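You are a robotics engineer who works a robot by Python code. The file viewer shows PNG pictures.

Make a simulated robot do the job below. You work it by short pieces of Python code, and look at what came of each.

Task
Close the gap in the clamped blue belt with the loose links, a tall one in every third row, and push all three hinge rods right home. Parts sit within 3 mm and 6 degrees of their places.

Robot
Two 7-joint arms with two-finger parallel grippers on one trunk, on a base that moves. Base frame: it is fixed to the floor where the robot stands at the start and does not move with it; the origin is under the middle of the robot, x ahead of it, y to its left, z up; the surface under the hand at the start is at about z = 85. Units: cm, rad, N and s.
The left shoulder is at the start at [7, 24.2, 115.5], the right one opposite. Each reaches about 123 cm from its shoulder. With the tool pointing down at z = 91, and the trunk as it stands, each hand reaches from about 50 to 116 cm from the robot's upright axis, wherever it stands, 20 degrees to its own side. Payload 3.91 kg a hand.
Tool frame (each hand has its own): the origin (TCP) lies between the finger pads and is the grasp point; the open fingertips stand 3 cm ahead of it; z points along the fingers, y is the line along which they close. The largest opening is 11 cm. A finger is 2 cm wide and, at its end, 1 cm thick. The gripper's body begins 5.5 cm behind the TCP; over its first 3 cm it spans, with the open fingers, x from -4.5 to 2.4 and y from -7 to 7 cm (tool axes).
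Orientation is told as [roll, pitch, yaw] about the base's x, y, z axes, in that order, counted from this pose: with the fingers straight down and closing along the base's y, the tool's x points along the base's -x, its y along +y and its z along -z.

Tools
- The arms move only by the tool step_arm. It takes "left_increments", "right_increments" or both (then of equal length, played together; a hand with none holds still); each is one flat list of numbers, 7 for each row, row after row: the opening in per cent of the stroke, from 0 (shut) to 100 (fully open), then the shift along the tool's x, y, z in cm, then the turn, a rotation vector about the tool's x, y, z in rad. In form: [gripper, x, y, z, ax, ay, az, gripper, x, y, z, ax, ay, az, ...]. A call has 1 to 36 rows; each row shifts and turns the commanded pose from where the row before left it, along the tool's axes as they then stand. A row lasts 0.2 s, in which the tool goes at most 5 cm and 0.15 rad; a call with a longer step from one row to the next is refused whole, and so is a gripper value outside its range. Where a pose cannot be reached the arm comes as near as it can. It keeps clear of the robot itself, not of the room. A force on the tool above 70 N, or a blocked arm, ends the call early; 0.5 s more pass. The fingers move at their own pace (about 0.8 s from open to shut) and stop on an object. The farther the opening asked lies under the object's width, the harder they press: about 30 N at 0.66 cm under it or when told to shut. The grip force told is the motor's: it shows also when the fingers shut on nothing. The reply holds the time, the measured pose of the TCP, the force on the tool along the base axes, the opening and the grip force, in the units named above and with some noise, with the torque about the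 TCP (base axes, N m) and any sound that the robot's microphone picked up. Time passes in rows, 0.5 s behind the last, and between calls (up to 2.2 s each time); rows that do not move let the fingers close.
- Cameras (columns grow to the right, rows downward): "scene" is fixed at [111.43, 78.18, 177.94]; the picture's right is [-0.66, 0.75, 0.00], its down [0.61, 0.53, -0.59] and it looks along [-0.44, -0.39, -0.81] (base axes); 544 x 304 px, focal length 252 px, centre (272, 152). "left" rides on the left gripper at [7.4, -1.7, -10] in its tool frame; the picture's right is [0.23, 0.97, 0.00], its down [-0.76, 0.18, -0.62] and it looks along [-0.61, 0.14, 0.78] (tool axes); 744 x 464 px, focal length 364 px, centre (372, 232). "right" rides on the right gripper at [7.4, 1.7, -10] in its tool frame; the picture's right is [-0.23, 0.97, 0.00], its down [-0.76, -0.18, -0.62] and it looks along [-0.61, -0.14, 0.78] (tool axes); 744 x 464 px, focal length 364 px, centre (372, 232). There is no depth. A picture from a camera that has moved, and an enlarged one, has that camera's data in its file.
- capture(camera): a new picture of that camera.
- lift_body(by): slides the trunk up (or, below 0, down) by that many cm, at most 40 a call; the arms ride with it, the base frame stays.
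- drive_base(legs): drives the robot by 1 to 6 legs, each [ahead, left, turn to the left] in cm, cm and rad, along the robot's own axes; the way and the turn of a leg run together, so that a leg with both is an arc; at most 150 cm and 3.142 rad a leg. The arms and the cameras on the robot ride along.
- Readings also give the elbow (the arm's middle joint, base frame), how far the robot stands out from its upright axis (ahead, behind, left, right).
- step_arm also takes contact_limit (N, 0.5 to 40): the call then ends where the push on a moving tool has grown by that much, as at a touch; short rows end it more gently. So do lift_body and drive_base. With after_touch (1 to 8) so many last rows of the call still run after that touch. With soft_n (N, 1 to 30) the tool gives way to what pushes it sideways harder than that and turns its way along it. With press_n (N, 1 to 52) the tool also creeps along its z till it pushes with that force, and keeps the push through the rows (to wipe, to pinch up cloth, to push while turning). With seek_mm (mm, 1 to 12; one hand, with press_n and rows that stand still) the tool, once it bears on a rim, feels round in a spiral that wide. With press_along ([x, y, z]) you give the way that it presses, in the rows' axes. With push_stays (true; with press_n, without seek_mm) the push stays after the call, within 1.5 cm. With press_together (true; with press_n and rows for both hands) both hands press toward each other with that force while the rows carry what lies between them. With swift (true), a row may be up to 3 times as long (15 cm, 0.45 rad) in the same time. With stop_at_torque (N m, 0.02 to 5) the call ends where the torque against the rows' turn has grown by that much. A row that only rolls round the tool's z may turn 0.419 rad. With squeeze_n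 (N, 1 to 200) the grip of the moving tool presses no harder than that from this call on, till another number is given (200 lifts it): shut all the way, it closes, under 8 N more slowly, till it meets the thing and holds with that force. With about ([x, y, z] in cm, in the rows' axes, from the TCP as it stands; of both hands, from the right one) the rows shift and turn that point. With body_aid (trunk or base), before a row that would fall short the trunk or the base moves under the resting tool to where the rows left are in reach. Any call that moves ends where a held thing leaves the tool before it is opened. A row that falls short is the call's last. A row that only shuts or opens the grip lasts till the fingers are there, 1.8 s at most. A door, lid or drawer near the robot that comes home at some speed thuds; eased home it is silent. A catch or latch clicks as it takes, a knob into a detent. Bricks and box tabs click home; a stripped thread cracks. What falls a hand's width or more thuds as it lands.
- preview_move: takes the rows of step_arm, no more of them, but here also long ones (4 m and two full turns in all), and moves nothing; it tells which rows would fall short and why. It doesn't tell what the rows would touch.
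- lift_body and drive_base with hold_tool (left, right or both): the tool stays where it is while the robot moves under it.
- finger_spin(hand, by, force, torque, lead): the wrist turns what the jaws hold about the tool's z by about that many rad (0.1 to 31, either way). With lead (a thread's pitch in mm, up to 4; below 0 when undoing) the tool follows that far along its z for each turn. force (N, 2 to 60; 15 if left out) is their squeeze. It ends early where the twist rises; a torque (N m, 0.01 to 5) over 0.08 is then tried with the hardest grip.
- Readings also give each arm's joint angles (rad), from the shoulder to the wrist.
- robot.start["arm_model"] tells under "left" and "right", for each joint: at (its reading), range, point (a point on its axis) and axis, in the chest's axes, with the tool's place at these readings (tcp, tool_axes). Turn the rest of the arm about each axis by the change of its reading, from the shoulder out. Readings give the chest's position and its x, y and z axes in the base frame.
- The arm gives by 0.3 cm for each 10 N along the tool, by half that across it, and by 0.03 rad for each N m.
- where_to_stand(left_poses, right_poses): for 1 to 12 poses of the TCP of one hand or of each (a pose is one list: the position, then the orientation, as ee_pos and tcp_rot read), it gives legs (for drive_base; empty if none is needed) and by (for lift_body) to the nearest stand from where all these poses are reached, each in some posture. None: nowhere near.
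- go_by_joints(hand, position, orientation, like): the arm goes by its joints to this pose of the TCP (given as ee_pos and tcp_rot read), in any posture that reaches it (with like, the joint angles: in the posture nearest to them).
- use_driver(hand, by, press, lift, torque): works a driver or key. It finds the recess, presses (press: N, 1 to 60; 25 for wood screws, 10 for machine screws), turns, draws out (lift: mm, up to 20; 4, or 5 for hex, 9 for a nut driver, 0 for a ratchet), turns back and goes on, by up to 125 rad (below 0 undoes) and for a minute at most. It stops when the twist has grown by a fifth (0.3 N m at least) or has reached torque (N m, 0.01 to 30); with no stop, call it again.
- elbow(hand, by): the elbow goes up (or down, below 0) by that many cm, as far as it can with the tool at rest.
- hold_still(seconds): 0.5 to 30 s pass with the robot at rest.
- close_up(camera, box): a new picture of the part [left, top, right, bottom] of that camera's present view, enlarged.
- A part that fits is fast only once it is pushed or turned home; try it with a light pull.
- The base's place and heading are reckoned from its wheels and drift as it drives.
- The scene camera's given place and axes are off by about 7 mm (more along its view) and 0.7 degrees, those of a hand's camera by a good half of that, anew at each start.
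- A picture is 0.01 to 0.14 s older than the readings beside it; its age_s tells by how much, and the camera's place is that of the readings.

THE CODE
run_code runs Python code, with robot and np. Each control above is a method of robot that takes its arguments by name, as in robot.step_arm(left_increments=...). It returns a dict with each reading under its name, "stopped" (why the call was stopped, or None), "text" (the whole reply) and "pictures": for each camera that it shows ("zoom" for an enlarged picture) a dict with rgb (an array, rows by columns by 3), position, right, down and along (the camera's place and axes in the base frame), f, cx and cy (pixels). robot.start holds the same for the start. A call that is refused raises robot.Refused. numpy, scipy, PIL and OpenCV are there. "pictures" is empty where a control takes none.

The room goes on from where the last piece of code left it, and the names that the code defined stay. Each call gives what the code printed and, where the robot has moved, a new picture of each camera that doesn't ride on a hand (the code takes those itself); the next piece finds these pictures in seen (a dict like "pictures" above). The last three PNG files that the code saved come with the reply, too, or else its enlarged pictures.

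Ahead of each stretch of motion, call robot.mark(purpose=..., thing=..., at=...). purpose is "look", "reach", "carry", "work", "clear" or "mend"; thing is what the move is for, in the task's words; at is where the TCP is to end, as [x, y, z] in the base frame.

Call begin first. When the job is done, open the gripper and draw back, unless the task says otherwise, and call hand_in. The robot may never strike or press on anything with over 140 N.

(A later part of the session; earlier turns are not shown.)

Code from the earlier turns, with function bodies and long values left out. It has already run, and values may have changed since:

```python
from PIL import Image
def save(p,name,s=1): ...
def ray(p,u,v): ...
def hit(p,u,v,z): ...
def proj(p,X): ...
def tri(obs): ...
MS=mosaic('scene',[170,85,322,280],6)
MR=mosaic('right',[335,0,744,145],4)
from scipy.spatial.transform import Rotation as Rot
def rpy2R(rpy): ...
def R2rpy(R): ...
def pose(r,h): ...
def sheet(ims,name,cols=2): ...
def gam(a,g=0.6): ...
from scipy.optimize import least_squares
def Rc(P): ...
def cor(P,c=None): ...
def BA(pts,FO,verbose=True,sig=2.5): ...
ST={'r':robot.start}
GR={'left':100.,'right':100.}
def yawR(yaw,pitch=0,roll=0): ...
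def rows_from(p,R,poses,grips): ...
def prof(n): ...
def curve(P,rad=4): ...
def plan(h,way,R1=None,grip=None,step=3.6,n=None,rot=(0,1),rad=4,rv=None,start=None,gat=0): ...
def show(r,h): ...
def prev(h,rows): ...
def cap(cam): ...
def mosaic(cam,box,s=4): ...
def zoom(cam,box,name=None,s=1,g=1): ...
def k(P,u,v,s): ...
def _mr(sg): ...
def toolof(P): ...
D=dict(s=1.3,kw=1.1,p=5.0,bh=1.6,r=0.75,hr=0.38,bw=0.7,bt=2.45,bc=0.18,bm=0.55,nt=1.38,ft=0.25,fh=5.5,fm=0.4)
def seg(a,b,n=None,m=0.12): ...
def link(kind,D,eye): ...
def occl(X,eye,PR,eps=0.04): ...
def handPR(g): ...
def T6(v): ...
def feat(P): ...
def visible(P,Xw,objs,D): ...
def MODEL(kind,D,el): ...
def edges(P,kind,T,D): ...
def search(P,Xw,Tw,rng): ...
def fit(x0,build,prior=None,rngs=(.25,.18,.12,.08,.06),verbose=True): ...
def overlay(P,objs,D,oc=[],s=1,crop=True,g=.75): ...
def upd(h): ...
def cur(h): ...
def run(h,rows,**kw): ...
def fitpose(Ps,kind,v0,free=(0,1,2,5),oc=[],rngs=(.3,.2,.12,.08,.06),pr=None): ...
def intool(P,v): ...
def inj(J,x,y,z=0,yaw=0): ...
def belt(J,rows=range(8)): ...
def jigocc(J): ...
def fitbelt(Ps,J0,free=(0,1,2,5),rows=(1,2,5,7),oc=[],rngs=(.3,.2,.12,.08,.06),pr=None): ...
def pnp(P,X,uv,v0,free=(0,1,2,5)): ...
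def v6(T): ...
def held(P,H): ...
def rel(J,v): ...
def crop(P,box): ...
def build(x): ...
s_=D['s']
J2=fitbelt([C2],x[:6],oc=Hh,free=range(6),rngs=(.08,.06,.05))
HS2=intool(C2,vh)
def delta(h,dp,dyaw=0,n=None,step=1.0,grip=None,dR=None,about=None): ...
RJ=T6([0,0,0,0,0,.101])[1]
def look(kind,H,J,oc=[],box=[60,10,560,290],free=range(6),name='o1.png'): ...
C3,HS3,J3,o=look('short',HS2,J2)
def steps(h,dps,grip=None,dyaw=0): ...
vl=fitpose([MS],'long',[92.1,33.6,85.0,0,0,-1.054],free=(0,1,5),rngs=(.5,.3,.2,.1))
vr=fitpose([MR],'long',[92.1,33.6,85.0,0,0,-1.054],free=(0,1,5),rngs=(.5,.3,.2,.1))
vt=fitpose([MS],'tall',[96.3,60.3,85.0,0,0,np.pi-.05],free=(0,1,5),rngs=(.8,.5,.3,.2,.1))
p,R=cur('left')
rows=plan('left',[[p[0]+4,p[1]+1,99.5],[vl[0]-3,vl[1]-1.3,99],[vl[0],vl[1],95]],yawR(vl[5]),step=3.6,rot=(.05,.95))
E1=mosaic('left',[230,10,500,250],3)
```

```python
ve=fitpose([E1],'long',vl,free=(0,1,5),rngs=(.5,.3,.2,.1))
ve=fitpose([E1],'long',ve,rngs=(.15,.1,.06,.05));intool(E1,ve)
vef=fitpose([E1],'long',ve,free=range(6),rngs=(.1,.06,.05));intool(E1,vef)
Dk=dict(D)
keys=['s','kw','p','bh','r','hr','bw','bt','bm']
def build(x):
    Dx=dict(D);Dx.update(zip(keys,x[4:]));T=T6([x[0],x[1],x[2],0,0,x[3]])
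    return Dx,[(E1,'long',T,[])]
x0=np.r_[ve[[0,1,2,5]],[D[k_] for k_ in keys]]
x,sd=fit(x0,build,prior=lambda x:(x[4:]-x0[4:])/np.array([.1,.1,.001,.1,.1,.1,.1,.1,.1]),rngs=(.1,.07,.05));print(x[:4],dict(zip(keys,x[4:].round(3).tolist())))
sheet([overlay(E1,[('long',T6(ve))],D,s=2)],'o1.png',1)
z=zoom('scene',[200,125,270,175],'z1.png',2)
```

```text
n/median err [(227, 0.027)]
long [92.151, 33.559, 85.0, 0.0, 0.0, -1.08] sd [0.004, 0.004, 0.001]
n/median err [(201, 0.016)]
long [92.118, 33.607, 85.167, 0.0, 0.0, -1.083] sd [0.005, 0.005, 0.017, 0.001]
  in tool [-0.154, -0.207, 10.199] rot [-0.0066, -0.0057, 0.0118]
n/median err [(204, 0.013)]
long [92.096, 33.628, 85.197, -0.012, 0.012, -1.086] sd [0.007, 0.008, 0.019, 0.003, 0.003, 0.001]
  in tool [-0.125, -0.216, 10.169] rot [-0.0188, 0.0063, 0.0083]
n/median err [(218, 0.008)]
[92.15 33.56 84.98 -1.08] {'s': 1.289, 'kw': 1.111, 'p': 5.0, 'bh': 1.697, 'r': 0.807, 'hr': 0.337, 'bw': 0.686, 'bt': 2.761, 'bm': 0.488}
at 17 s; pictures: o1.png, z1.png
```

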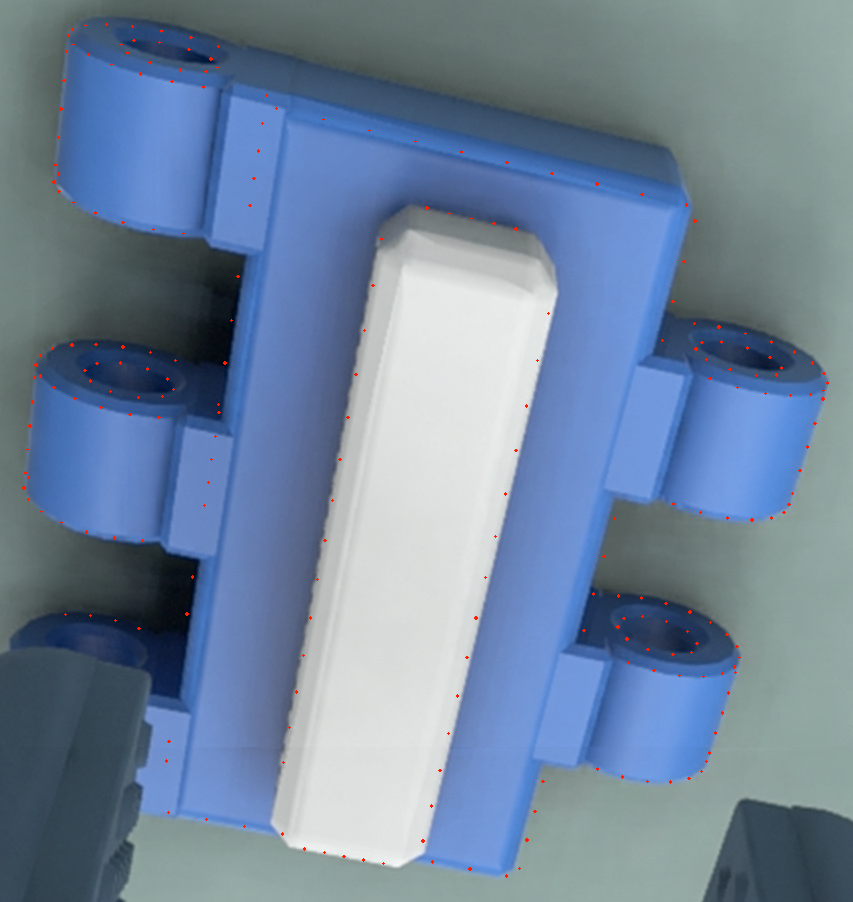

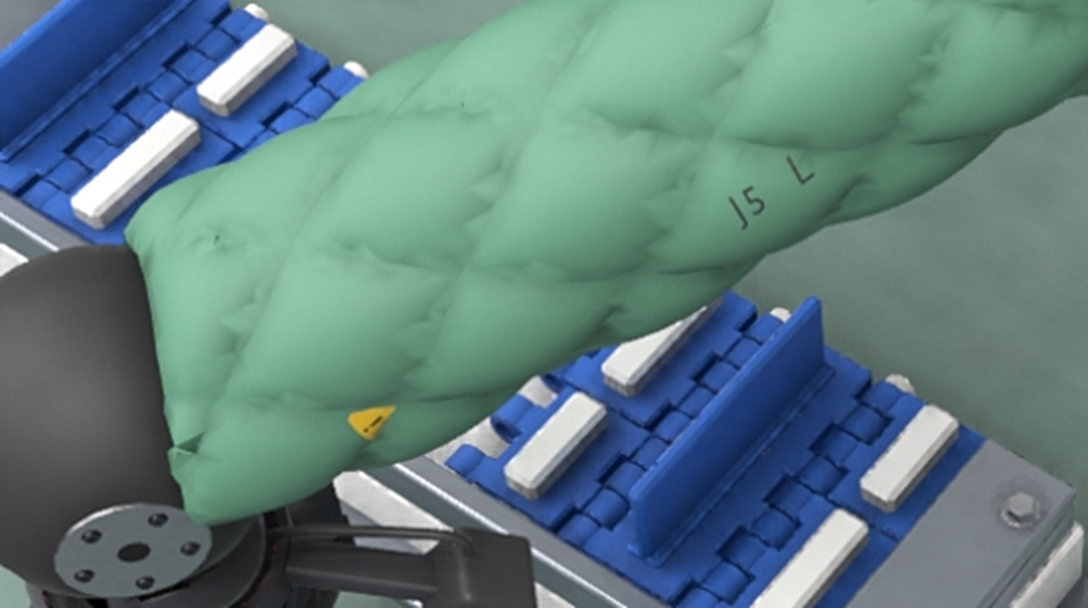

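```python
DL=dict(D);DL.update(s=1.287,kw=1.105,bh=1.69,r=0.803,hr=0.345,bw=0.688,bt=2.75,bm=0.488)
def MODEL(kind,D_,el): return link(kind[1:],DL,el) if kind[0]=='L' else link(kind,D_,el)
ve=fitpose([E1],'Llong',ve,rngs=(.15,.1,.06,.05));intool(E1,ve)
rows=plan('left',[[ve[0],ve[1],91.5],[ve[0],ve[1],ve[2]+4.75]],yawR(ve[5]),step=1.6,rot=(0,.6),rad=1.5)
r=run('left',rows+[0,0,0,0,0,0,0]*2)
E2=mosaic('left',[250,40,480,260],3)
v2=fitpose([E2],'Llong',ve,rngs=(.3,.2,.1,.06,.05));v2=fitpose([E2],'Llong',v2,free=range(6),rngs=(.1,.06,.05));HL=intool(E2,v2)
sheet([overlay(E2,[('Llong',T6(v2))],D,s=1.5)],'o3.png',1)
```

```text
n/median err [(219, 0.008)]
Llong [92.143, 33.57, 85.01, 0.0, 0.0, -1.082] sd [0.005, 0.005, 0.016, 0.001]
  in tool [-0.199, -0.202, 10.356] rot [-0.0066, -0.0057, 0.0126]
t 18.4 stopped None | left pos [92.09, 33.67, 90.33] rot [-0.002, -0.007, -1.08] F [-0.2, -0.5, 1.0] T [-0.01, 0.01, 0.01] gap 3.61 grip 0.0 q [-1.141, 2.541, 0.714, 1.393, 2.077, -1.073, -0.569]
['left hand out of reach, approached as far as the arm can: row 5 (row 5: joint 1, 2 at its end (1 is at the shoulder); short by 0.8 cm and 0.0 rad)', "left joints allow a turn about the tool's z of: [2.269, -3.491]"]
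   cam-tool [91.88 33.7  90.28] [-0.0012, -0.0036, -1.0793]
n/median err [(163, 0.012)]
Llong [91.924, 33.645, 84.835, 0.0, 0.0, -1.081] sd [0.005, 0.006, 0.015, 0.001]
n/median err [(166, 0.009)]
Llong [91.915, 33.666, 84.852, 0.004, 0.01, -1.081] sd [0.007, 0.008, 0.015, 0.003, 0.003, 0.001]
  in tool [-0.028, 0.019, 5.433] rot [0.0048, 0.0139, -0.0014]
at 18 s; pictures: scene, o3.png
```

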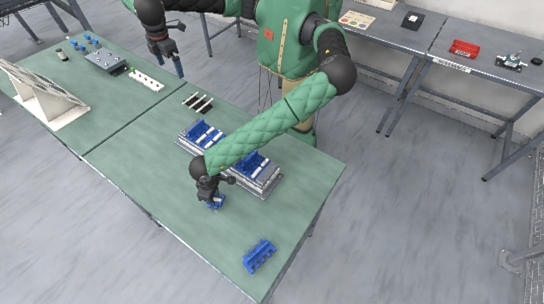

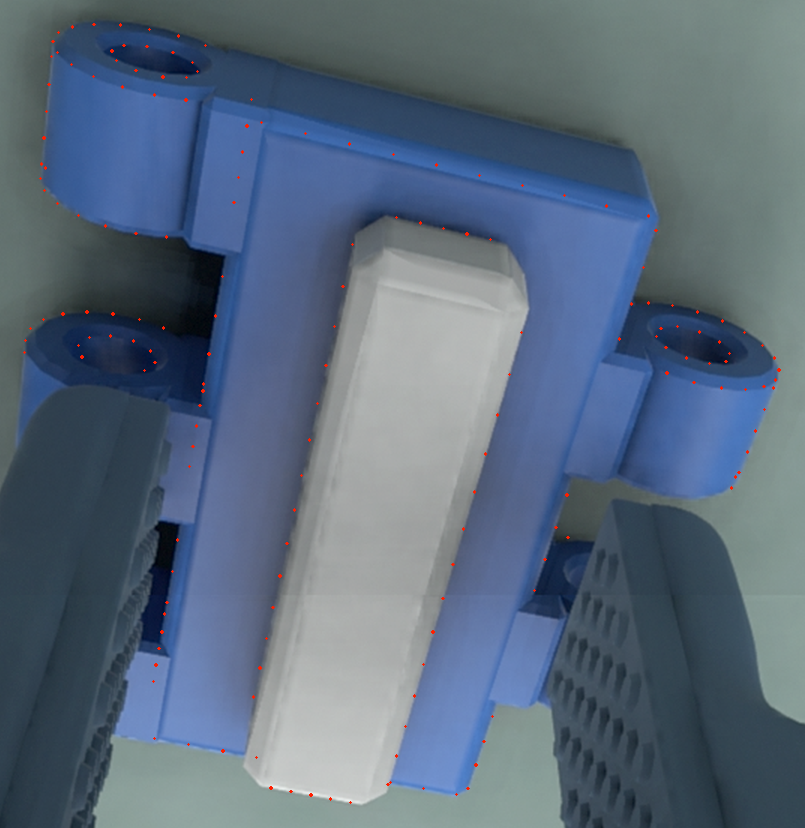

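```python
print(ST['r']['text'])
prev('left',[33,0,0,.7,0,0,0])
AM=robot.start['arm_model']
def fk(h,q,chest=None,full=False):
    m=AM[h];R=np.eye(3);t=np.zeros(3);P=[]
    for i in range(7):
        a=np.array(m['axis'][i]);a/=np.linalg.norm(a);p=np.array(m['point'][i]);P.append(R@p+t)
        Q=Rot.from_rotvec(a*(q[i]-m['at'][i])).as_matrix();t=t+R@(p-Q@p);R=R@Q
    cp=np.array(ST['r']['chest position']) if chest is None else chest;CA=np.array(ST['r']['chest axes']).T
    o=(cp+CA@(R@np.array(m['tcp'])+t),CA@R@np.array(m['tool_axes']).T)
    return o+([cp+CA@p for p in P],) if full else o
print(fk('left',ST['r']['left_joint angles'])[0])
def ik(h,p,R,q0,dz=0,w=.02,wl=0.0):
    rg=np.array(AM[h]['range']);cp=np.array(ST['r']['chest position'])+[0,0,dz];q0=np.clip(q0,rg[:,0]+1e-3,rg[:,1]-1e-3)
    def res(q):
        a,B=fk(h,q,cp);U,_,Vt=np.linalg.svd(B);return np.r_[a-p,30*Rot.from_matrix(U@Vt@R.T).as_rotvec(),w*(q-q0),wl*((q-rg.mean(1))/(rg[:,1]-rg[:,0])*2)**5]
    s=least_squares(res,q0,bounds=(rg[:,0],rg[:,1]));return s.x,np.abs(s.fun[:6]).max()
q=np.array(ST['r']['left_joint angles'])
for dz in (0,-5,-10,-15):
    print(dz)
    for n,p,yw in (('long',[92.1,33.6,89.7],-1.08),('place',[76,24.3,93.7],.1),('tall',[96.2,60.4,91.5],-.117),('tall-',[96.2,60.4,91.5],3.025),('tplace',[73.5,19,95.5],.1),('tplace pi',[73.5,19,95.5],.1+np.pi)):
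        q0=q.copy();q0[6]=q[6]+(yw+1.08) if yw<2 else q[6]+(yw-2*np.pi+1.08)
        s,e=ik('left',np.array(p),yawR(yw),q0,dz,wl=.1);print('  ',n,s,round(e,2),fk('left',s,np.array(ST['r']['chest position'])+[0,0,dz],True)[2][3])
```

```text
time: 18.4
left_ee_pos: [92.09, 33.67, 90.33]
left_tcp_rot: [-0.002, -0.007, -1.08]
left_ft_force: [-0.2, -0.5, 1.0]
left_torque: [-0.01, 0.01, 0.01]
left_finger_gap: 3.61
left_grip_force: 0.0
left_joint angles: [-1.141, 2.541, 0.714, 1.393, 2.077, -1.073, -0.569]
left_elbow: [50.37, 52.77, 132.16]
left hand out of reach, approached as far as the arm can: row 5 (row 5: joint 1, 2 at its end (1 is at the shoulder); short by 0.8 cm and 0.0 rad)
right_ee_pos: [73.94, -2.47, 122.13]
right_tcp_rot: [-0.003, 0.003, 0.0]
right_ft_force: [-0.1, -0.8, -0.1]
right_torque: [-0.02, 0.04, -0.02]
right_finger_gap: 11.02
right_grip_force: 0.0
right_joint angles: [1.824, 0.506, -1.396, 1.714, -1.311, 1.824, -1.883]
right_elbow: [53.89, -47.34, 128.7]
left joints allow a turn about the tool's z of: [2.269, -3.491]
trunk travel left (down, up): [-60.0, 34.0]
robot x, y, heading: [-0.1, 0.18, 0.002]
stands out: [98.8, 27.0, 62.9, 55.6]
chest position: [1.35, 0.28, 115.48]
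chest axes: [[0.9999, 0.0, -0.0112], [0.0, 1.0, -0.0014], [0.0112, 0.0014, 0.9999]]
1 rows: every row is in reach
[91.63 33.54 91.32]
0
   long [-1.15  2.57  0.68  1.37  2.11 -1.05 -0.59] 0.07 [ 51.36  51.62 131.77]
   place [-1.02  2.45  0.76  1.85  1.9  -1.06  1.  ] 0.0 [ 45.77  56.74 135.92]
   tall [-1.15  2.57  0.3   0.95  2.57 -1.09 -0.24] 0.09 [ 51.01  52.65 130.9 ]
   tall- [-1.15  2.38  0.64  1.15  2.05 -1.11 -3.  ] 2.8 [ 46.    59.78 129.31]
   tplace [-1.03  2.48  0.84  1.91  1.88 -1.1   1.11] 0.0 [ 46.77  55.3  136.26]
   tplace pi [-1.03  2.48  0.84  1.91  1.88 -1.1  -2.03] 0.0 [ 46.77  55.33 136.21]
-5
   long [-1.14  2.52  0.78  1.38  2.06 -1.16 -0.57] 0.0 [ 50.02  53.38 127.24]
   place [-0.97  2.43  0.8   1.85  1.93 -1.14  0.98] 0.0 [ 44.2   57.51 132.48]
   tall [-1.15  2.47  0.56  0.95  2.3  -1.22 -0.14] 0.0 [ 48.54  56.42 125.25]
   tall- [-1.15  2.35  0.76  1.13  1.99 -1.22 -3.  ] 2.82 [ 44.97  60.91 124.17]
   tplace [-0.98  2.46  0.88  1.91  1.92 -1.17  1.09] 0.0 [ 45.27  56.03 132.87]
   tplace pi [-0.98  2.46  0.88  1.91  1.92 -1.17 -2.05] 0.0 [ 45.27  56.07 132.81]
-10
   long [-1.1   2.51  0.82  1.37  2.06 -1.23 -0.57] 0.0 [ 48.95  53.94 123.87]
   place [-0.93  2.41  0.84  1.84  1.97 -1.21  0.97] 0.0 [ 42.8   58.1  128.85]
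   tall [-1.12  2.44  0.64  0.95  2.24 -1.3  -0.12] 0.0 [ 47.46  57.21 121.41]
   tall- [-1.15  2.32  0.87  1.11  1.94 -1.33 -3.  ] 2.86 [ 44.23  61.64 119.19]
   tplace [-0.94  2.44  0.92  1.9   1.97 -1.24  1.08] 0.0 [ 43.92  56.56 129.31]
   tplace pi [-0.94  2.44  0.92  1.9   1.97 -1.24 -2.07] 0.0 [ 43.93  56.62 129.22]
-15
   long [-1.06  2.5   0.86  1.36  2.06 -1.3  -0.57] 0.0 [ 48.03  54.29 120.31]
   place [-0.89  2.4   0.88  1.83  2.01 -1.29  0.95] 0.0 [ 41.58  58.47 125.08]
   tall [-1.09  2.44  0.68  0.93  2.21 -1.38 -0.12] 0.0 [ 46.79  57.28 117.86]
   tall- [-1.15  2.31  0.98  1.09  1.89 -1.43 -3.  ] 2.94 [ 43.8   62.01 114.35]
   tplace [-0.9   2.44  0.97  1.87  2.01 -1.31  1.06] 0.0 [ 42.74  56.89 125.6 ]
   tplace pi [-0.9   2.43  0.97  1.87  2.01 -1.32 -2.08] 0.0 [ 42.76  56.95 125.49]
at 18 s; pictures: scene
```

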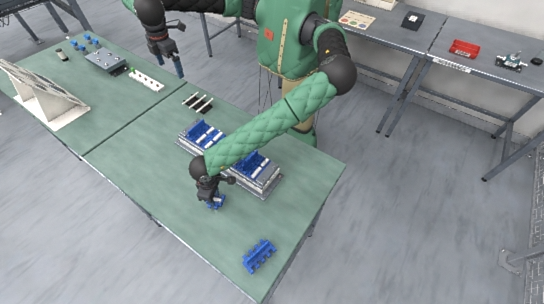

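```python
def ike(h,p,R,q0,ez,dz=0):
    rg=np.array(AM[h]['range']);cp=np.array(ST['r']['chest position'])+[0,0,dz];q0=np.clip(q0,rg[:,0]+1e-3,rg[:,1]-1e-3)
    def res(q):
        a,B,P=fk(h,q,cp,True);U,_,Vt=np.linalg.svd(B);return np.r_[a-p,30*Rot.from_matrix(U@Vt@R.T).as_rotvec(),.2*(P[3][2]-ez),.01*(q-q0)]
    s=least_squares(res,q0,bounds=(rg[:,0],rg[:,1]));return s.x,np.abs(s.fun[:7]).max(),fk(h,s.x,cp,True)[2][3]
for n,p,yw in (('long',[92.1,33.6,89.7],-1.08),('tall',[96.2,60.4,91.5],-.117),('tplace',[73.5,19,95.5],.1-np.pi)):
  for dz in (0,-10):
    s=q.copy();s[6]=q[6]+yw+1.08
    for ez in (132,127,122,117,112):
        s,e,el=ike('left',np.array(p),yawR(yw),s,ez+dz,dz);print(n,dz,s,round(e,2),el)
```

```text
long 0 [-1.15  2.57  0.68  1.37  2.11 -1.05 -0.59] 0.07 [ 51.36  51.62 131.77]
long 0 [-1.15  2.57  0.68  1.37  2.11 -1.05 -0.59] 0.95 [ 51.36  51.62 131.77]
long 0 [-1.15  2.56  0.68  1.37  2.11 -1.05 -0.59] 1.95 [ 51.34  51.65 131.76]
long 0 [-1.15  2.56  0.68  1.37  2.11 -1.05 -0.59] 2.95 [ 51.29  51.74 131.74]
long 0 [-1.15  2.56  0.68  1.37  2.1  -1.05 -0.59] 3.94 [ 51.24  51.84 131.72]
long -10 [-1.14  2.48  0.9   1.37  2.   -1.27 -0.55] 0.0 [ 48.89  55.08 122.  ]
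long -10 [-1.15  2.47  0.93  1.38  1.98 -1.28 -0.54] 0.88 [ 48.84  55.48 121.38]
long -10 [-1.15  2.47  0.93  1.38  1.97 -1.28 -0.54] 1.87 [ 48.79  55.55 121.36]
long -10 [-1.15  2.47  0.93  1.38  1.97 -1.28 -0.54] 2.87 [ 48.74  55.63 121.34]
long -10 [-1.15  2.46  0.93  1.38  1.97 -1.28 -0.54] 3.86 [ 48.69  55.7  121.32]
tall 0 [-1.15  2.57  0.3   0.95  2.57 -1.09 -0.24] 0.22 [ 51.01  52.65 130.9 ]
tall 0 [-1.15  2.56  0.31  0.95  2.56 -1.09 -0.24] 0.78 [ 50.99  52.69 130.89]
tall 0 [-1.15  2.55  0.33  0.96  2.53 -1.09 -0.23] 1.76 [ 50.69  53.2  130.79]
tall 0 [-1.15  2.54  0.35  0.97  2.51 -1.09 -0.22] 2.74 [ 50.42  53.63 130.7 ]
tall 0 [-1.15  2.53  0.37  0.97  2.49 -1.09 -0.21] 3.72 [ 50.19  54.01 130.62]
tall -10 [-1.11  2.46  0.59  0.95  2.27 -1.29 -0.13] 0.0 [ 47.63  56.71 122.  ]
tall -10 [-1.15  2.41  0.74  0.95  2.15 -1.34 -0.1 ] 0.61 [ 47.05  58.31 120.03]
tall -10 [-1.15  2.41  0.74  0.96  2.15 -1.34 -0.09] 1.6 [ 46.94  58.46 119.99]
tall -10 [-1.15  2.4   0.75  0.96  2.14 -1.34 -0.09] 2.59 [ 46.83  58.6  119.96]
tall -10 [-1.15  2.4   0.75  0.96  2.14 -1.34 -0.09] 3.58 [ 46.72  58.74 119.92]
tplace 0 [-1.12  2.42  0.97  1.91  1.8  -1.2  -2.  ] 0.0 [ 46.88  57.61 132.  ]
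tplace 0 [-1.15  2.4   1.01  1.91  1.78 -1.22 -1.99] 0.76 [ 46.86  58.2  130.8 ]
tplace 0 [-1.15  2.4   1.01  1.91  1.78 -1.22 -1.99] 1.76 [ 46.81  58.27 130.78]
tplace 0 [-1.15  2.4   1.01  1.91  1.78 -1.22 -1.99] 2.75 [ 46.76  58.34 130.76]
tplace 0 [-1.15  2.4   1.01  1.92  1.78 -1.22 -1.99] 3.75 [ 46.7   58.41 130.73]
tplace -10 [-1.12  2.37  1.17  1.9   1.85 -1.4  -2.01] 0.0 [ 45.13  59.56 122.  ]
tplace -10 [-1.15  2.36  1.21  1.9   1.83 -1.42 -2.  ] 0.77 [ 45.28  59.93 120.83]
tplace -10 [-1.15  2.35  1.21  1.9   1.83 -1.42 -2.  ] 1.76 [ 45.23  59.99 120.8 ]
tplace -10 [-1.15  2.35  1.21  1.9   1.83 -1.42 -2.  ] 2.76 [ 45.18  60.06 120.78]
tplace -10 [-1.15  2.35  1.21  1.9   1.83 -1.42 -2.  ] 3.75 [ 45.13  60.12 120.76]
at 18 s; pictures: none, as the robot has not moved
```

```python
qr=np.array(ST['r']['right_joint angles'])
for dz in (0,-8,-14):
    s=qr.copy();print(dz)
    for n,p,pt in (('hover',[55,-12,100],-.5),('rod',[57,-11,89],-.5),('mid',[53,5,96],-.5),('ins0',[56,15,92],-.5),('ins0b',[55,25,92],-.5),('ins1',[65,26,92],-.5),('ins1v',[65,26,92],0)):
        s,e=ik('right',np.array(p),yawR(.1,pt),s,dz,wl=.1);P=fk('right',s,np.array(ST['r']['chest position'])+[0,0,dz],True)[2];print('  ',n,s,round(e,2),P[3],P[5])
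print(yawR(.1,-.5))
```

```text
0
   hover [ 1.78  0.85 -1.76  2.5  -2.02  1.44 -1.54] 0.0 [ 45.24 -62.6  122.71] [ 45.93 -12.91 116.67]
   rod [ 1.57  0.81 -1.82  2.43 -2.27  1.41 -1.53] 0.0 [ 47.25 -61.21 114.39] [ 47.93 -11.91 105.67]
   mid [ 1.83  0.39 -1.87  2.37 -2.03  1.43 -1.2 ] 0.0 [ 57.41 -41.76 127.59] [ 43.93   4.09 112.67]
   ins0 [ 1.79  0.19 -1.9   2.17 -2.04  1.39 -1.17] 0.0 [ 60.33 -31.03 125.74] [ 46.93  14.09 108.67]
   ins0b [ 1.77 -0.   -1.86  2.01 -1.99  1.41 -1.15] 0.0 [ 60.74 -20.8  125.18] [ 45.93  24.09 108.67]
   ins1 [ 1.72  0.04 -1.84  1.83 -2.    1.36 -1.35] 0.0 [ 61.25 -22.72 122.54] [ 55.93  25.09 108.67]
   ins1v [ 1.66  0.05 -1.75  1.64 -1.49  1.39 -1.67] 0.0 [ 61.56 -23.2  119.61] [ 64.99  26.   111.  ]
-8
   hover [ 1.95  0.85 -1.72  2.48 -1.81  1.44 -1.59] 0.0 [ 43.32 -62.71 121.07] [ 45.93 -12.91 116.67]
   rod [ 1.75  0.82 -1.8   2.45 -2.08  1.41 -1.54] 0.0 [ 46.68 -61.35 113.45] [ 47.93 -11.91 105.67]
   mid [ 1.98  0.41 -1.81  2.36 -1.84  1.4  -1.25] 0.0 [ 54.67 -42.67 126.97] [ 43.93   4.09 112.67]
   ins0 [ 1.93  0.2  -1.84  2.17 -1.88  1.37 -1.21] 0.0 [ 58.22 -31.81 125.18] [ 46.93  14.09 108.67]
   ins0b [ 1.92  0.01 -1.81  2.02 -1.84  1.38 -1.19] 0.0 [ 58.78 -21.49 124.91] [ 45.93  24.09 108.67]
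   ins1 [ 1.85  0.04 -1.8   1.83 -1.86  1.36 -1.39] 0.0 [ 59.88 -23.14 121.5 ] [ 55.93  25.09 108.67]
   ins1v [ 1.79  0.05 -1.74  1.64 -1.36  1.4  -1.69] 0.0 [ 60.55 -23.27 118.69] [ 64.99  26.   111.  ]
-14
   hover [ 2.07  0.85 -1.69  2.44 -1.67  1.44 -1.64] 0.0 [ 41.51 -62.72 119.12] [ 45.93 -12.91 116.67]
   rod [ 1.88  0.82 -1.78  2.45 -1.93  1.4  -1.57] 0.0 [ 45.47 -61.44 112.54] [ 47.93 -11.91 105.67]
   mid [ 2.09  0.43 -1.76  2.34 -1.71  1.38 -1.31] 0.0 [ 52.09 -43.58 125.61] [ 43.93   4.09 112.67]
   ins0 [ 2.03  0.22 -1.8   2.16 -1.76  1.35 -1.26] 0.0 [ 56.07 -32.64 124.13] [ 46.93  14.09 108.67]
   ins0b [ 2.02  0.03 -1.77  2.01 -1.73  1.37 -1.23] 0.0 [ 56.72 -22.28 124.16] [ 45.93  24.09 108.67]
   ins1 [ 1.95  0.05 -1.78  1.83 -1.76  1.35 -1.42] 0.0 [ 58.31 -23.52 120.42] [ 55.93  25.09 108.67]
   ins1v [ 1.89  0.05 -1.74  1.62 -1.26  1.41 -1.72] 0.0 [ 59.22 -23.27 117.77] [ 64.99  26.   111.  ]
[[-0.87 -0.1   0.48]
 [-0.09  1.    0.05]
 [-0.48  0.   -0.88]]
at 18 s; pictures: none, as the robot has not moved
```

```python
robot.mark(purpose='reach',thing='long loose link',at=[92.1,33.6,89.7])
r=robot.lift_body(by=-14,hold_tool='left');ST['r']=r;show(r,'left');upd('left');upd('right');print(r['chest position'],r['right_ee_pos'])
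E2=mosaic('left',[250,40,480,260],3)
v2=fitpose([E2],'Llong',v6(held(E2,HL)),rngs=(.5,.3,.2,.1,.06,.05));HL=intool(E2,v2)
sheet([overlay(E2,[('Llong',T6(v2))],D,s=1.2)],'o3.png',1)
```

```text
t 21.1 stopped None | left pos [92.19, 33.7, 90.39] rot [-0.002, -0.007, -1.08] F [0.4, 0.3, -0.2] T [-0.03, 0.0, 0.0] gap 3.61 grip 0.1 q [-0.99, 2.536, 0.738, 1.382, 2.149, -1.236, -0.6]
[1.13, 0.11, 101.44] [73.94, -2.53, 108.08]
n/median err [(168, 0.009)]
Llong [91.976, 33.564, 84.905, 0.002, 0.011, -1.082] sd [0.005, 0.005, 0.014, 0.001]
  in tool [-0.002, 0.03, 5.485] rot [0.0048, 0.0139, -0.001]
at 21 s; pictures: scene, o3.png
```

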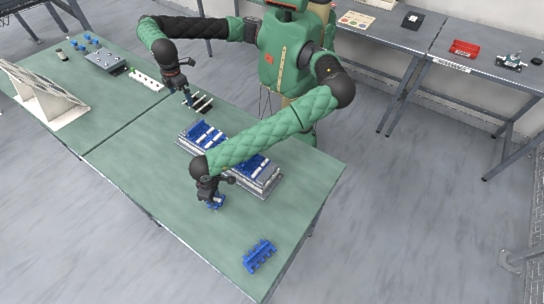

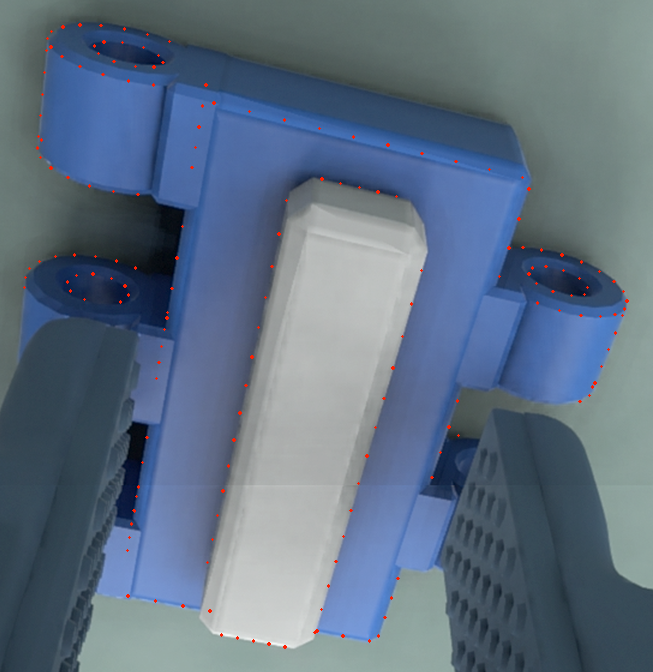

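```python
rows=[33,0,0,.45,0,0,0, 33,0,0,.3,0,0,0]+[0,0,0,0,0,0,0]*2
prev('left',rows)
r=run('left',rows)
E3=mosaic('left',[250,40,480,260],3)
v3=fitpose([E3],'Llong',v2,rngs=(.4,.3,.2,.1,.06,.05));v3=fitpose([E3],'Llong',v3,free=range(6),rngs=(.1,.06,.05));HL=intool(E3,v3)
sheet([overlay(E3,[('Llong',T6(v3))],D,s=1.2)],'o3.png',1)
```

```text
4 rows: every row is in reach
t 22.3 stopped None | left pos [92.13, 33.77, 89.69] rot [-0.002, -0.007, -1.08] F [0.2, -0.2, -0.1] T [0.01, 0.0, -0.02] gap 1.24 grip 29.3 q [-0.997, 2.534, 0.737, 1.386, 2.145, -1.227, -0.6]
["left joints allow a turn about the tool's z of: [2.443, -3.491]"]
   cam-tool [91.95 33.71 89.64] [-0.0029, -0.0034, -1.0791]
n/median err [(146, 0.008)]
Llong [91.989, 33.582, 84.91, 0.002, 0.011, -1.076] sd [0.005, 0.006, 0.014, 0.001]
n/median err [(146, 0.007)]
Llong [91.989, 33.58, 84.91, 0.001, 0.009, -1.076] sd [0.006, 0.008, 0.015, 0.003, 0.004, 0.001]
  in tool [-0.115, -0.01, 4.732] rot [0.004, 0.0129, 0.0028]
at 22 s; pictures: scene, o3.png
```

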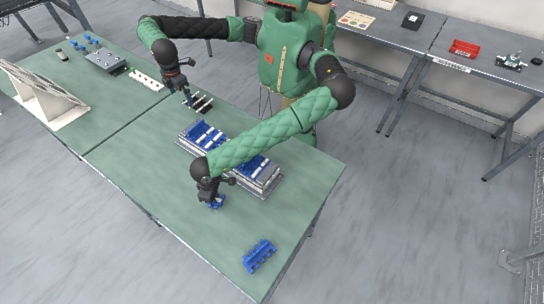

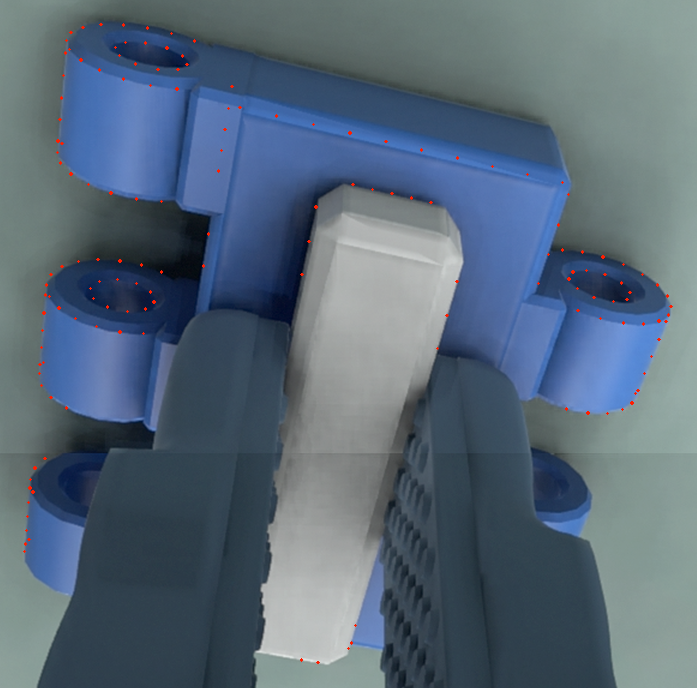

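```python
JJ=np.array([73.28,21.54,89.03,0,0,.1015]);RJ=T6(JJ)[1]
tg,_=inj(JJ,2*s_,2.48,2.6);Rt=yawR(.1015-.003);pt=tg-Rt@HL[0];print(pt)
p,R=cur('left')
robot.mark(purpose='carry',thing='long loose link',at=[float(pt[0]),float(pt[1]),93.75])
rows=plan('left',[[p[0],p[1],96.5],[p[0]-6,p[1]-4,99.5],[pt[0],pt[1],99.5],pt],Rt,step=3.0,rad=3,rot=(.08,.88))
prev('left',rows)
r=run('left',rows)
SH=('Lshort',inj(JJ,-3.14,2.58))
def look(kind,H,J,oc=[],box=[60,10,560,290],name='o1.png',s=4,rows=(1,2,5,7),ov=.8):
    P=mosaic('left',box,s)
    vh=fitpose([P],kind,v6(held(P,H)),free=(0,1,2),rngs=(.3,.2,.12));vh=fitpose([P],kind,vh,free=range(6),rngs=(.12,.08,.05,.04));H2=intool(P,vh)
    J=fitbelt([P],J,oc=[(kind,T6(vh))]+oc,free=(0,1,2,5),rngs=(.4,.3,.2,.12),rows=rows)
    J=fitbelt([P],J,oc=[(kind,T6(vh))]+oc,free=range(6),rngs=(.12,.08,.05),rows=rows);o=rel(J,vh)
    sheet([overlay(P,belt(J,(2,5))+[(kind,T6(vh))],D,jigocc(J)+oc+belt(J,(1,6)),s=ov)],name,1)
    return P,H2,J,o
E4,HL4,J4,o=look('Llong',HL,JJ,oc=[SH],box=[60,0,620,290])
```

```text
[75.46 24.26 96.36]
14 rows: every row is in reach
t 25.6 stopped None | left pos [75.51, 24.21, 96.25] rot [-0.002, -0.005, 0.102] F [0.7, -1.2, 0.5] T [0.04, 0.02, 0.0] gap 1.24 grip 30.3 q [-0.798, 2.431, 0.81, 1.843, 2.068, -1.255, 0.935]
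["left joints allow a turn about the tool's z of: [4.014, -2.094]"]
   cam-tool [75.62 24.26 96.21] [-0.002, -0.0016, 0.1011]
n/median err [(152, 0.008)]
Llong [75.752, 24.25, 91.461, 0.002, 0.011, 0.104] sd [0.008, 0.004, 0.018]
n/median err [(138, 0.007)]
Llong [75.764, 24.248, 91.455, -0.001, 0.006, 0.103] sd [0.009, 0.005, 0.014, 0.003, 0.003, 0.001]
  in tool [-0.138, -0.014, 4.755] rot [0.0006, 0.0075, 0.0016]
n/median err [(18, 0.014), (38, 0.021), (172, 0.015), (169, 0.019), (102, 0.015)]
belt [73.377, 21.619, 89.083, 0.0, 0.0, 0.1] sd [0.003, 0.003, 0.005, 0.0]
n/median err [(17, 0.012), (38, 0.011), (170, 0.009), (163, 0.013), (98, 0.012)]
belt [73.367, 21.614, 89.097, 0.0, 0.006, 0.101] sd [0.003, 0.003, 0.004, 0.001, 0.001, 0.0]
  in jig [2.636, 2.38, 2.373, -0.002, -0.0, 0.002]
at 26 s; pictures: scene, o1.png
```

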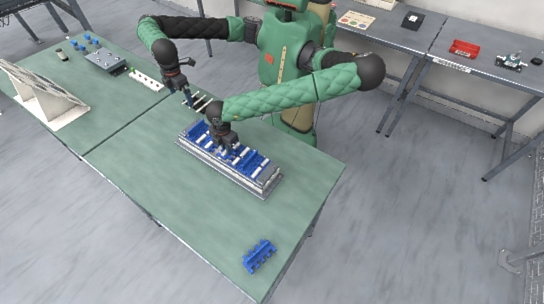

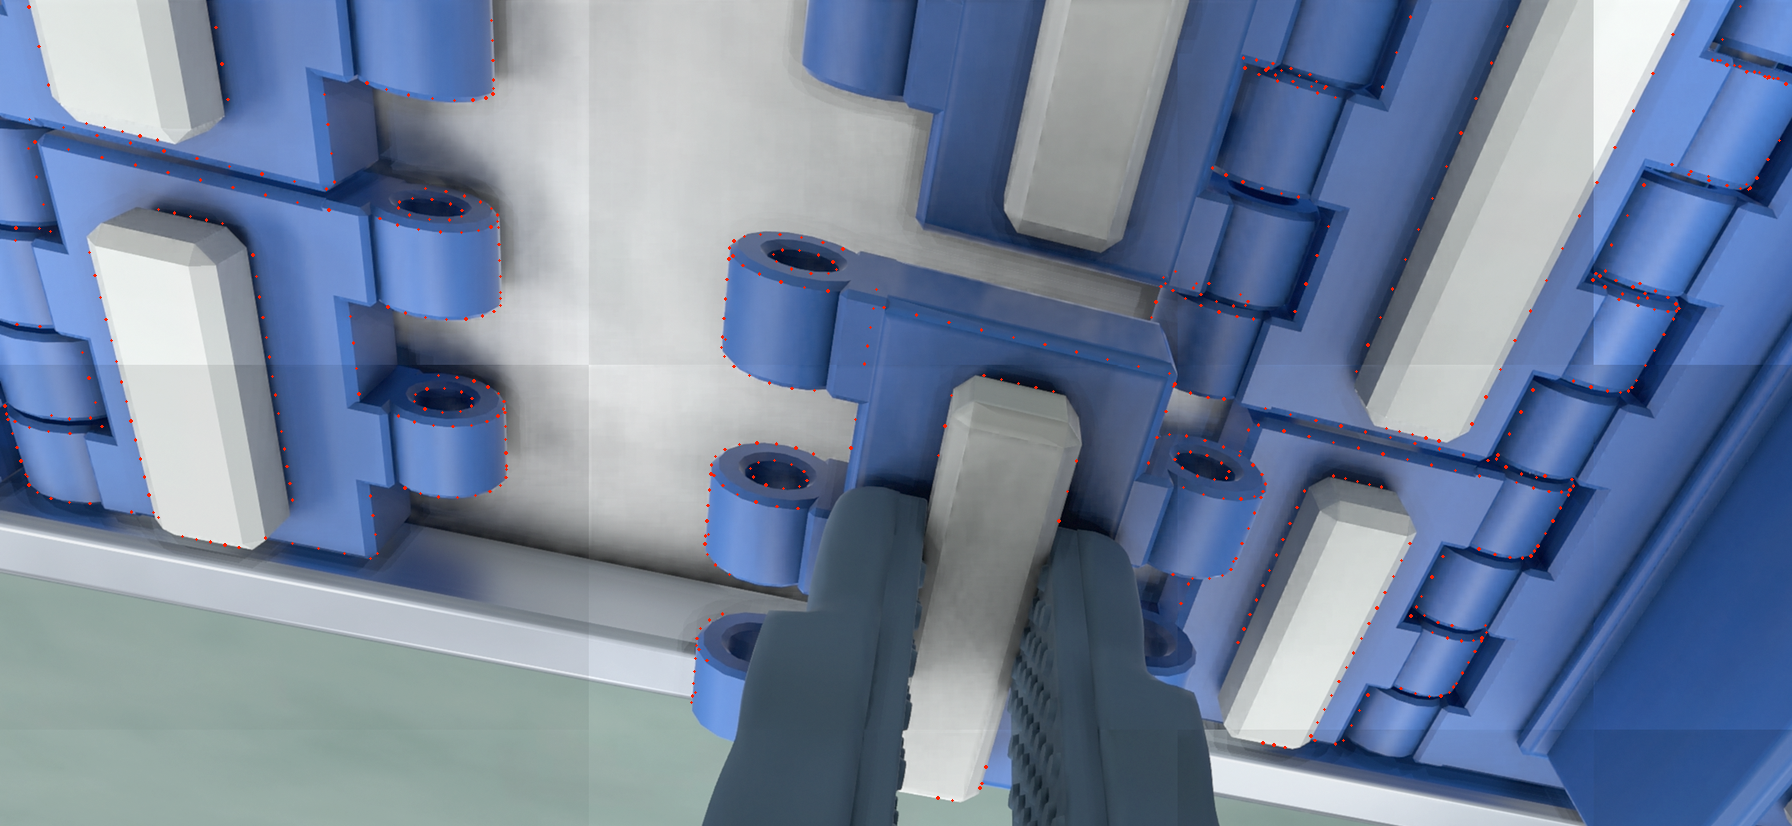

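```python
def jhit(P,J,u,v,z):
    t,R=T6(J);o,d=ray(cor(P),u,v);o=R.T@(o-t);d=R.T@d;return o+d*(z-o[2])/d[2]
for u,v in ((450,530),(700,581)): print(jhit(E4,J4,u/.8,v/.8,0))
for z in (1.6,1.8,2.0): print(z,jhit(E4,J4,450/.8,608/.8,z),jhit(E4,J4,450/.8,655/.8,z))
vs=fitpose([E4],'Lshort',v6(inj(J4,-3.14,2.58)),free=(0,1,5),oc=belt(J4)+[('Llong',held(E4,HL4))],rngs=(.15,.1,.06));rel(J4,vs)
q=crop(E4,(300,500,1100,1000));Image.fromarray(gam(q['rgb'],.8)).save('o1.png')
```

```text
[ 5.88 -5.35  0.  ]
[ 5.91 -1.45  0.  ]
1.6 [ 6.19 -4.8   1.6 ] [ 7.07 -4.85  1.6 ]
1.8 [ 6.04 -4.72  1.8 ] [ 6.91 -4.77  1.8 ]
2.0 [ 5.89 -4.64  2.  ] [ 6.75 -4.69  2.  ]
n/median err [(74, 0.013)]
Lshort [69.972, 23.843, 89.118, 0.0, 0.006, 0.114] sd [0.004, 0.006, 0.002]
  in jig [-3.153, 2.56, -0.0, -0.0, 0.0, 0.013]
at 26 s; pictures: o1.png
```

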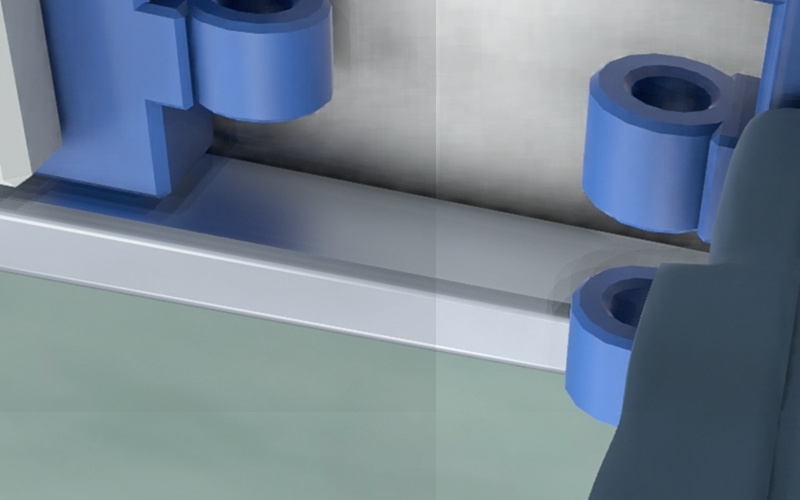

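```python
rows=steps('left',[RJ@[-.06,.09,-.3],[0,0,-.45],[0,0,-.45],[0,0,-.45],[0,0,-.4],[0,0,-.25],[0,0,-.15]])
prev('left',rows)
r=run('left',rows,contact_limit=4)
E5,HL5,J5,o=look('Llong',HL4,J4,oc=[SH],box=[60,0,620,290])
```

```text
7 rows: every row is in reach
t 27.3 stopped None | left pos [75.46, 24.3, 93.82] rot [-0.002, -0.005, 0.102] F [-0.3, 0.1, -0.8] T [0.0, -0.03, 0.03] gap 1.24 grip 29.9 q [-0.819, 2.431, 0.794, 1.857, 2.047, -1.22, 0.946]
["left joints allow a turn about the tool's z of: [4.014, -2.094]"]
   cam-tool [75.48 24.19 93.87] [-0.0016, -0.0019, 0.1006]
n/median err [(146, 0.012)]
Llong [75.614, 24.182, 89.145, -0.001, 0.006, 0.102] sd [0.009, 0.004, 0.018]
n/median err [(133, 0.008)]
Llong [75.611, 24.187, 89.148, 0.004, 0.007, 0.103] sd [0.01, 0.005, 0.015, 0.003, 0.004, 0.001]
  in tool [-0.121, -0.006, 4.724] rot [0.0058, 0.0093, 0.0027]
n/median err [(42, 0.019), (125, 0.014), (120, 0.02), (100, 0.009)]
belt [73.25, 21.499, 89.15, 0.0, 0.006, 0.1] sd [0.003, 0.003, 0.005, 0.0]
n/median err [(40, 0.014), (124, 0.01), (118, 0.013), (95, 0.009)]
belt [73.252, 21.499, 89.146, 0.001, 0.006, 0.1] sd [0.003, 0.003, 0.004, 0.001, 0.001, 0.0]
  in jig [2.616, 2.439, 0.013, 0.003, 0.002, 0.003]
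at 27 s; pictures: scene, o1.png
```

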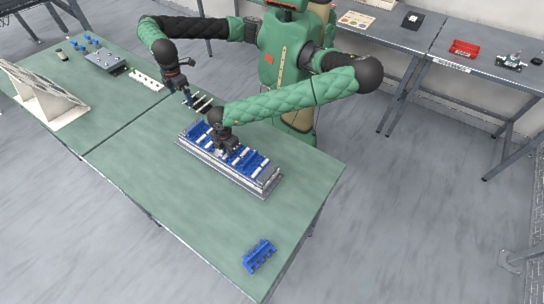

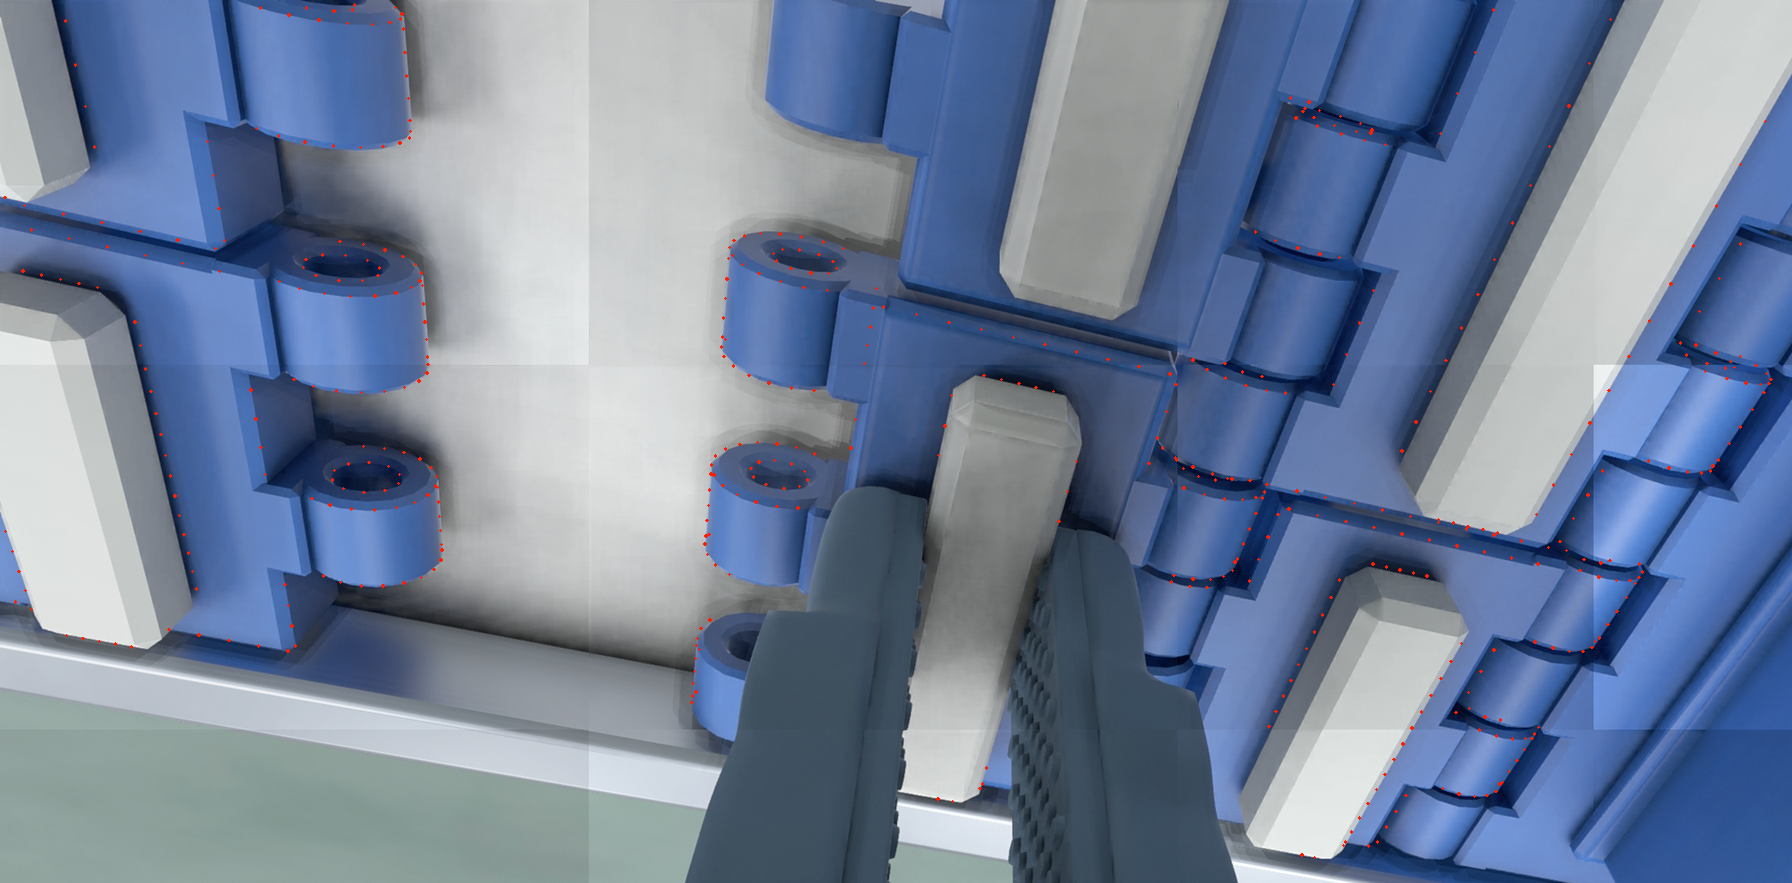

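```python
p,R=cur('left')
robot.mark(purpose='clear',thing='long loose link',at=[float(p[0]),float(p[1]),97.])
r=run('left',[0,0,.07,0,0,0,0]+[0,0,0,0,0,0,0]+[33,0,0,0,0,0,0]+[33,0,0,-1,0,0,0]+[33,0,0,-2,0,0,0])
G0=mosaic('left',[160,0,520,230],4)
robot.mark(purpose='reach',thing='tall loose link',at=[96.2,60.3,90.5])
p,R=cur('left')
rows=plan('left',[[p[0]+3,p[1]+2,101],[94.5,57.5,100.5],[96.15,60.25,95.5]],yawR(3.025-np.pi),step=3.8,rot=(.05,.95))
prev('left',rows)
r=run('left',rows)
G1=mosaic('left',[230,0,500,290],3);save(G1,'a.png')
save(G0,'b.png')
```

```text
t 29.0 stopped None | left pos [75.4, 24.34, 96.81] rot [-0.004, -0.005, 0.102] F [-0.1, -0.2, -0.7] T [-0.02, 0.0, 0.01] gap 3.6 grip 0.1 q [-0.789, 2.431, 0.806, 1.841, 2.079, -1.258, 0.929]
["left joints allow a turn about the tool's z of: [4.014, -2.094]"]
   cam-tool [75.67 24.34 96.86] [-0.0034, -0.0007, 0.1019]
16 rows: every row is in reach
t 32.7 stopped None | left pos [96.04, 60.3, 95.57] rot [0.004, -0.005, -0.117] F [0.4, 1.0, 0.1] T [0.0, 0.03, 0.01] gap 3.6 grip 0.1 q [-1.077, 2.393, 0.822, 0.956, 2.084, -1.457, -0.073]
["left joints allow a turn about the tool's z of: [2.793, -3.142]"]
   cam-tool [96.16 60.35 95.56] [0.0029, -0.0028, -0.1184]
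at 33 s; pictures: scene, a.png, b.png
```

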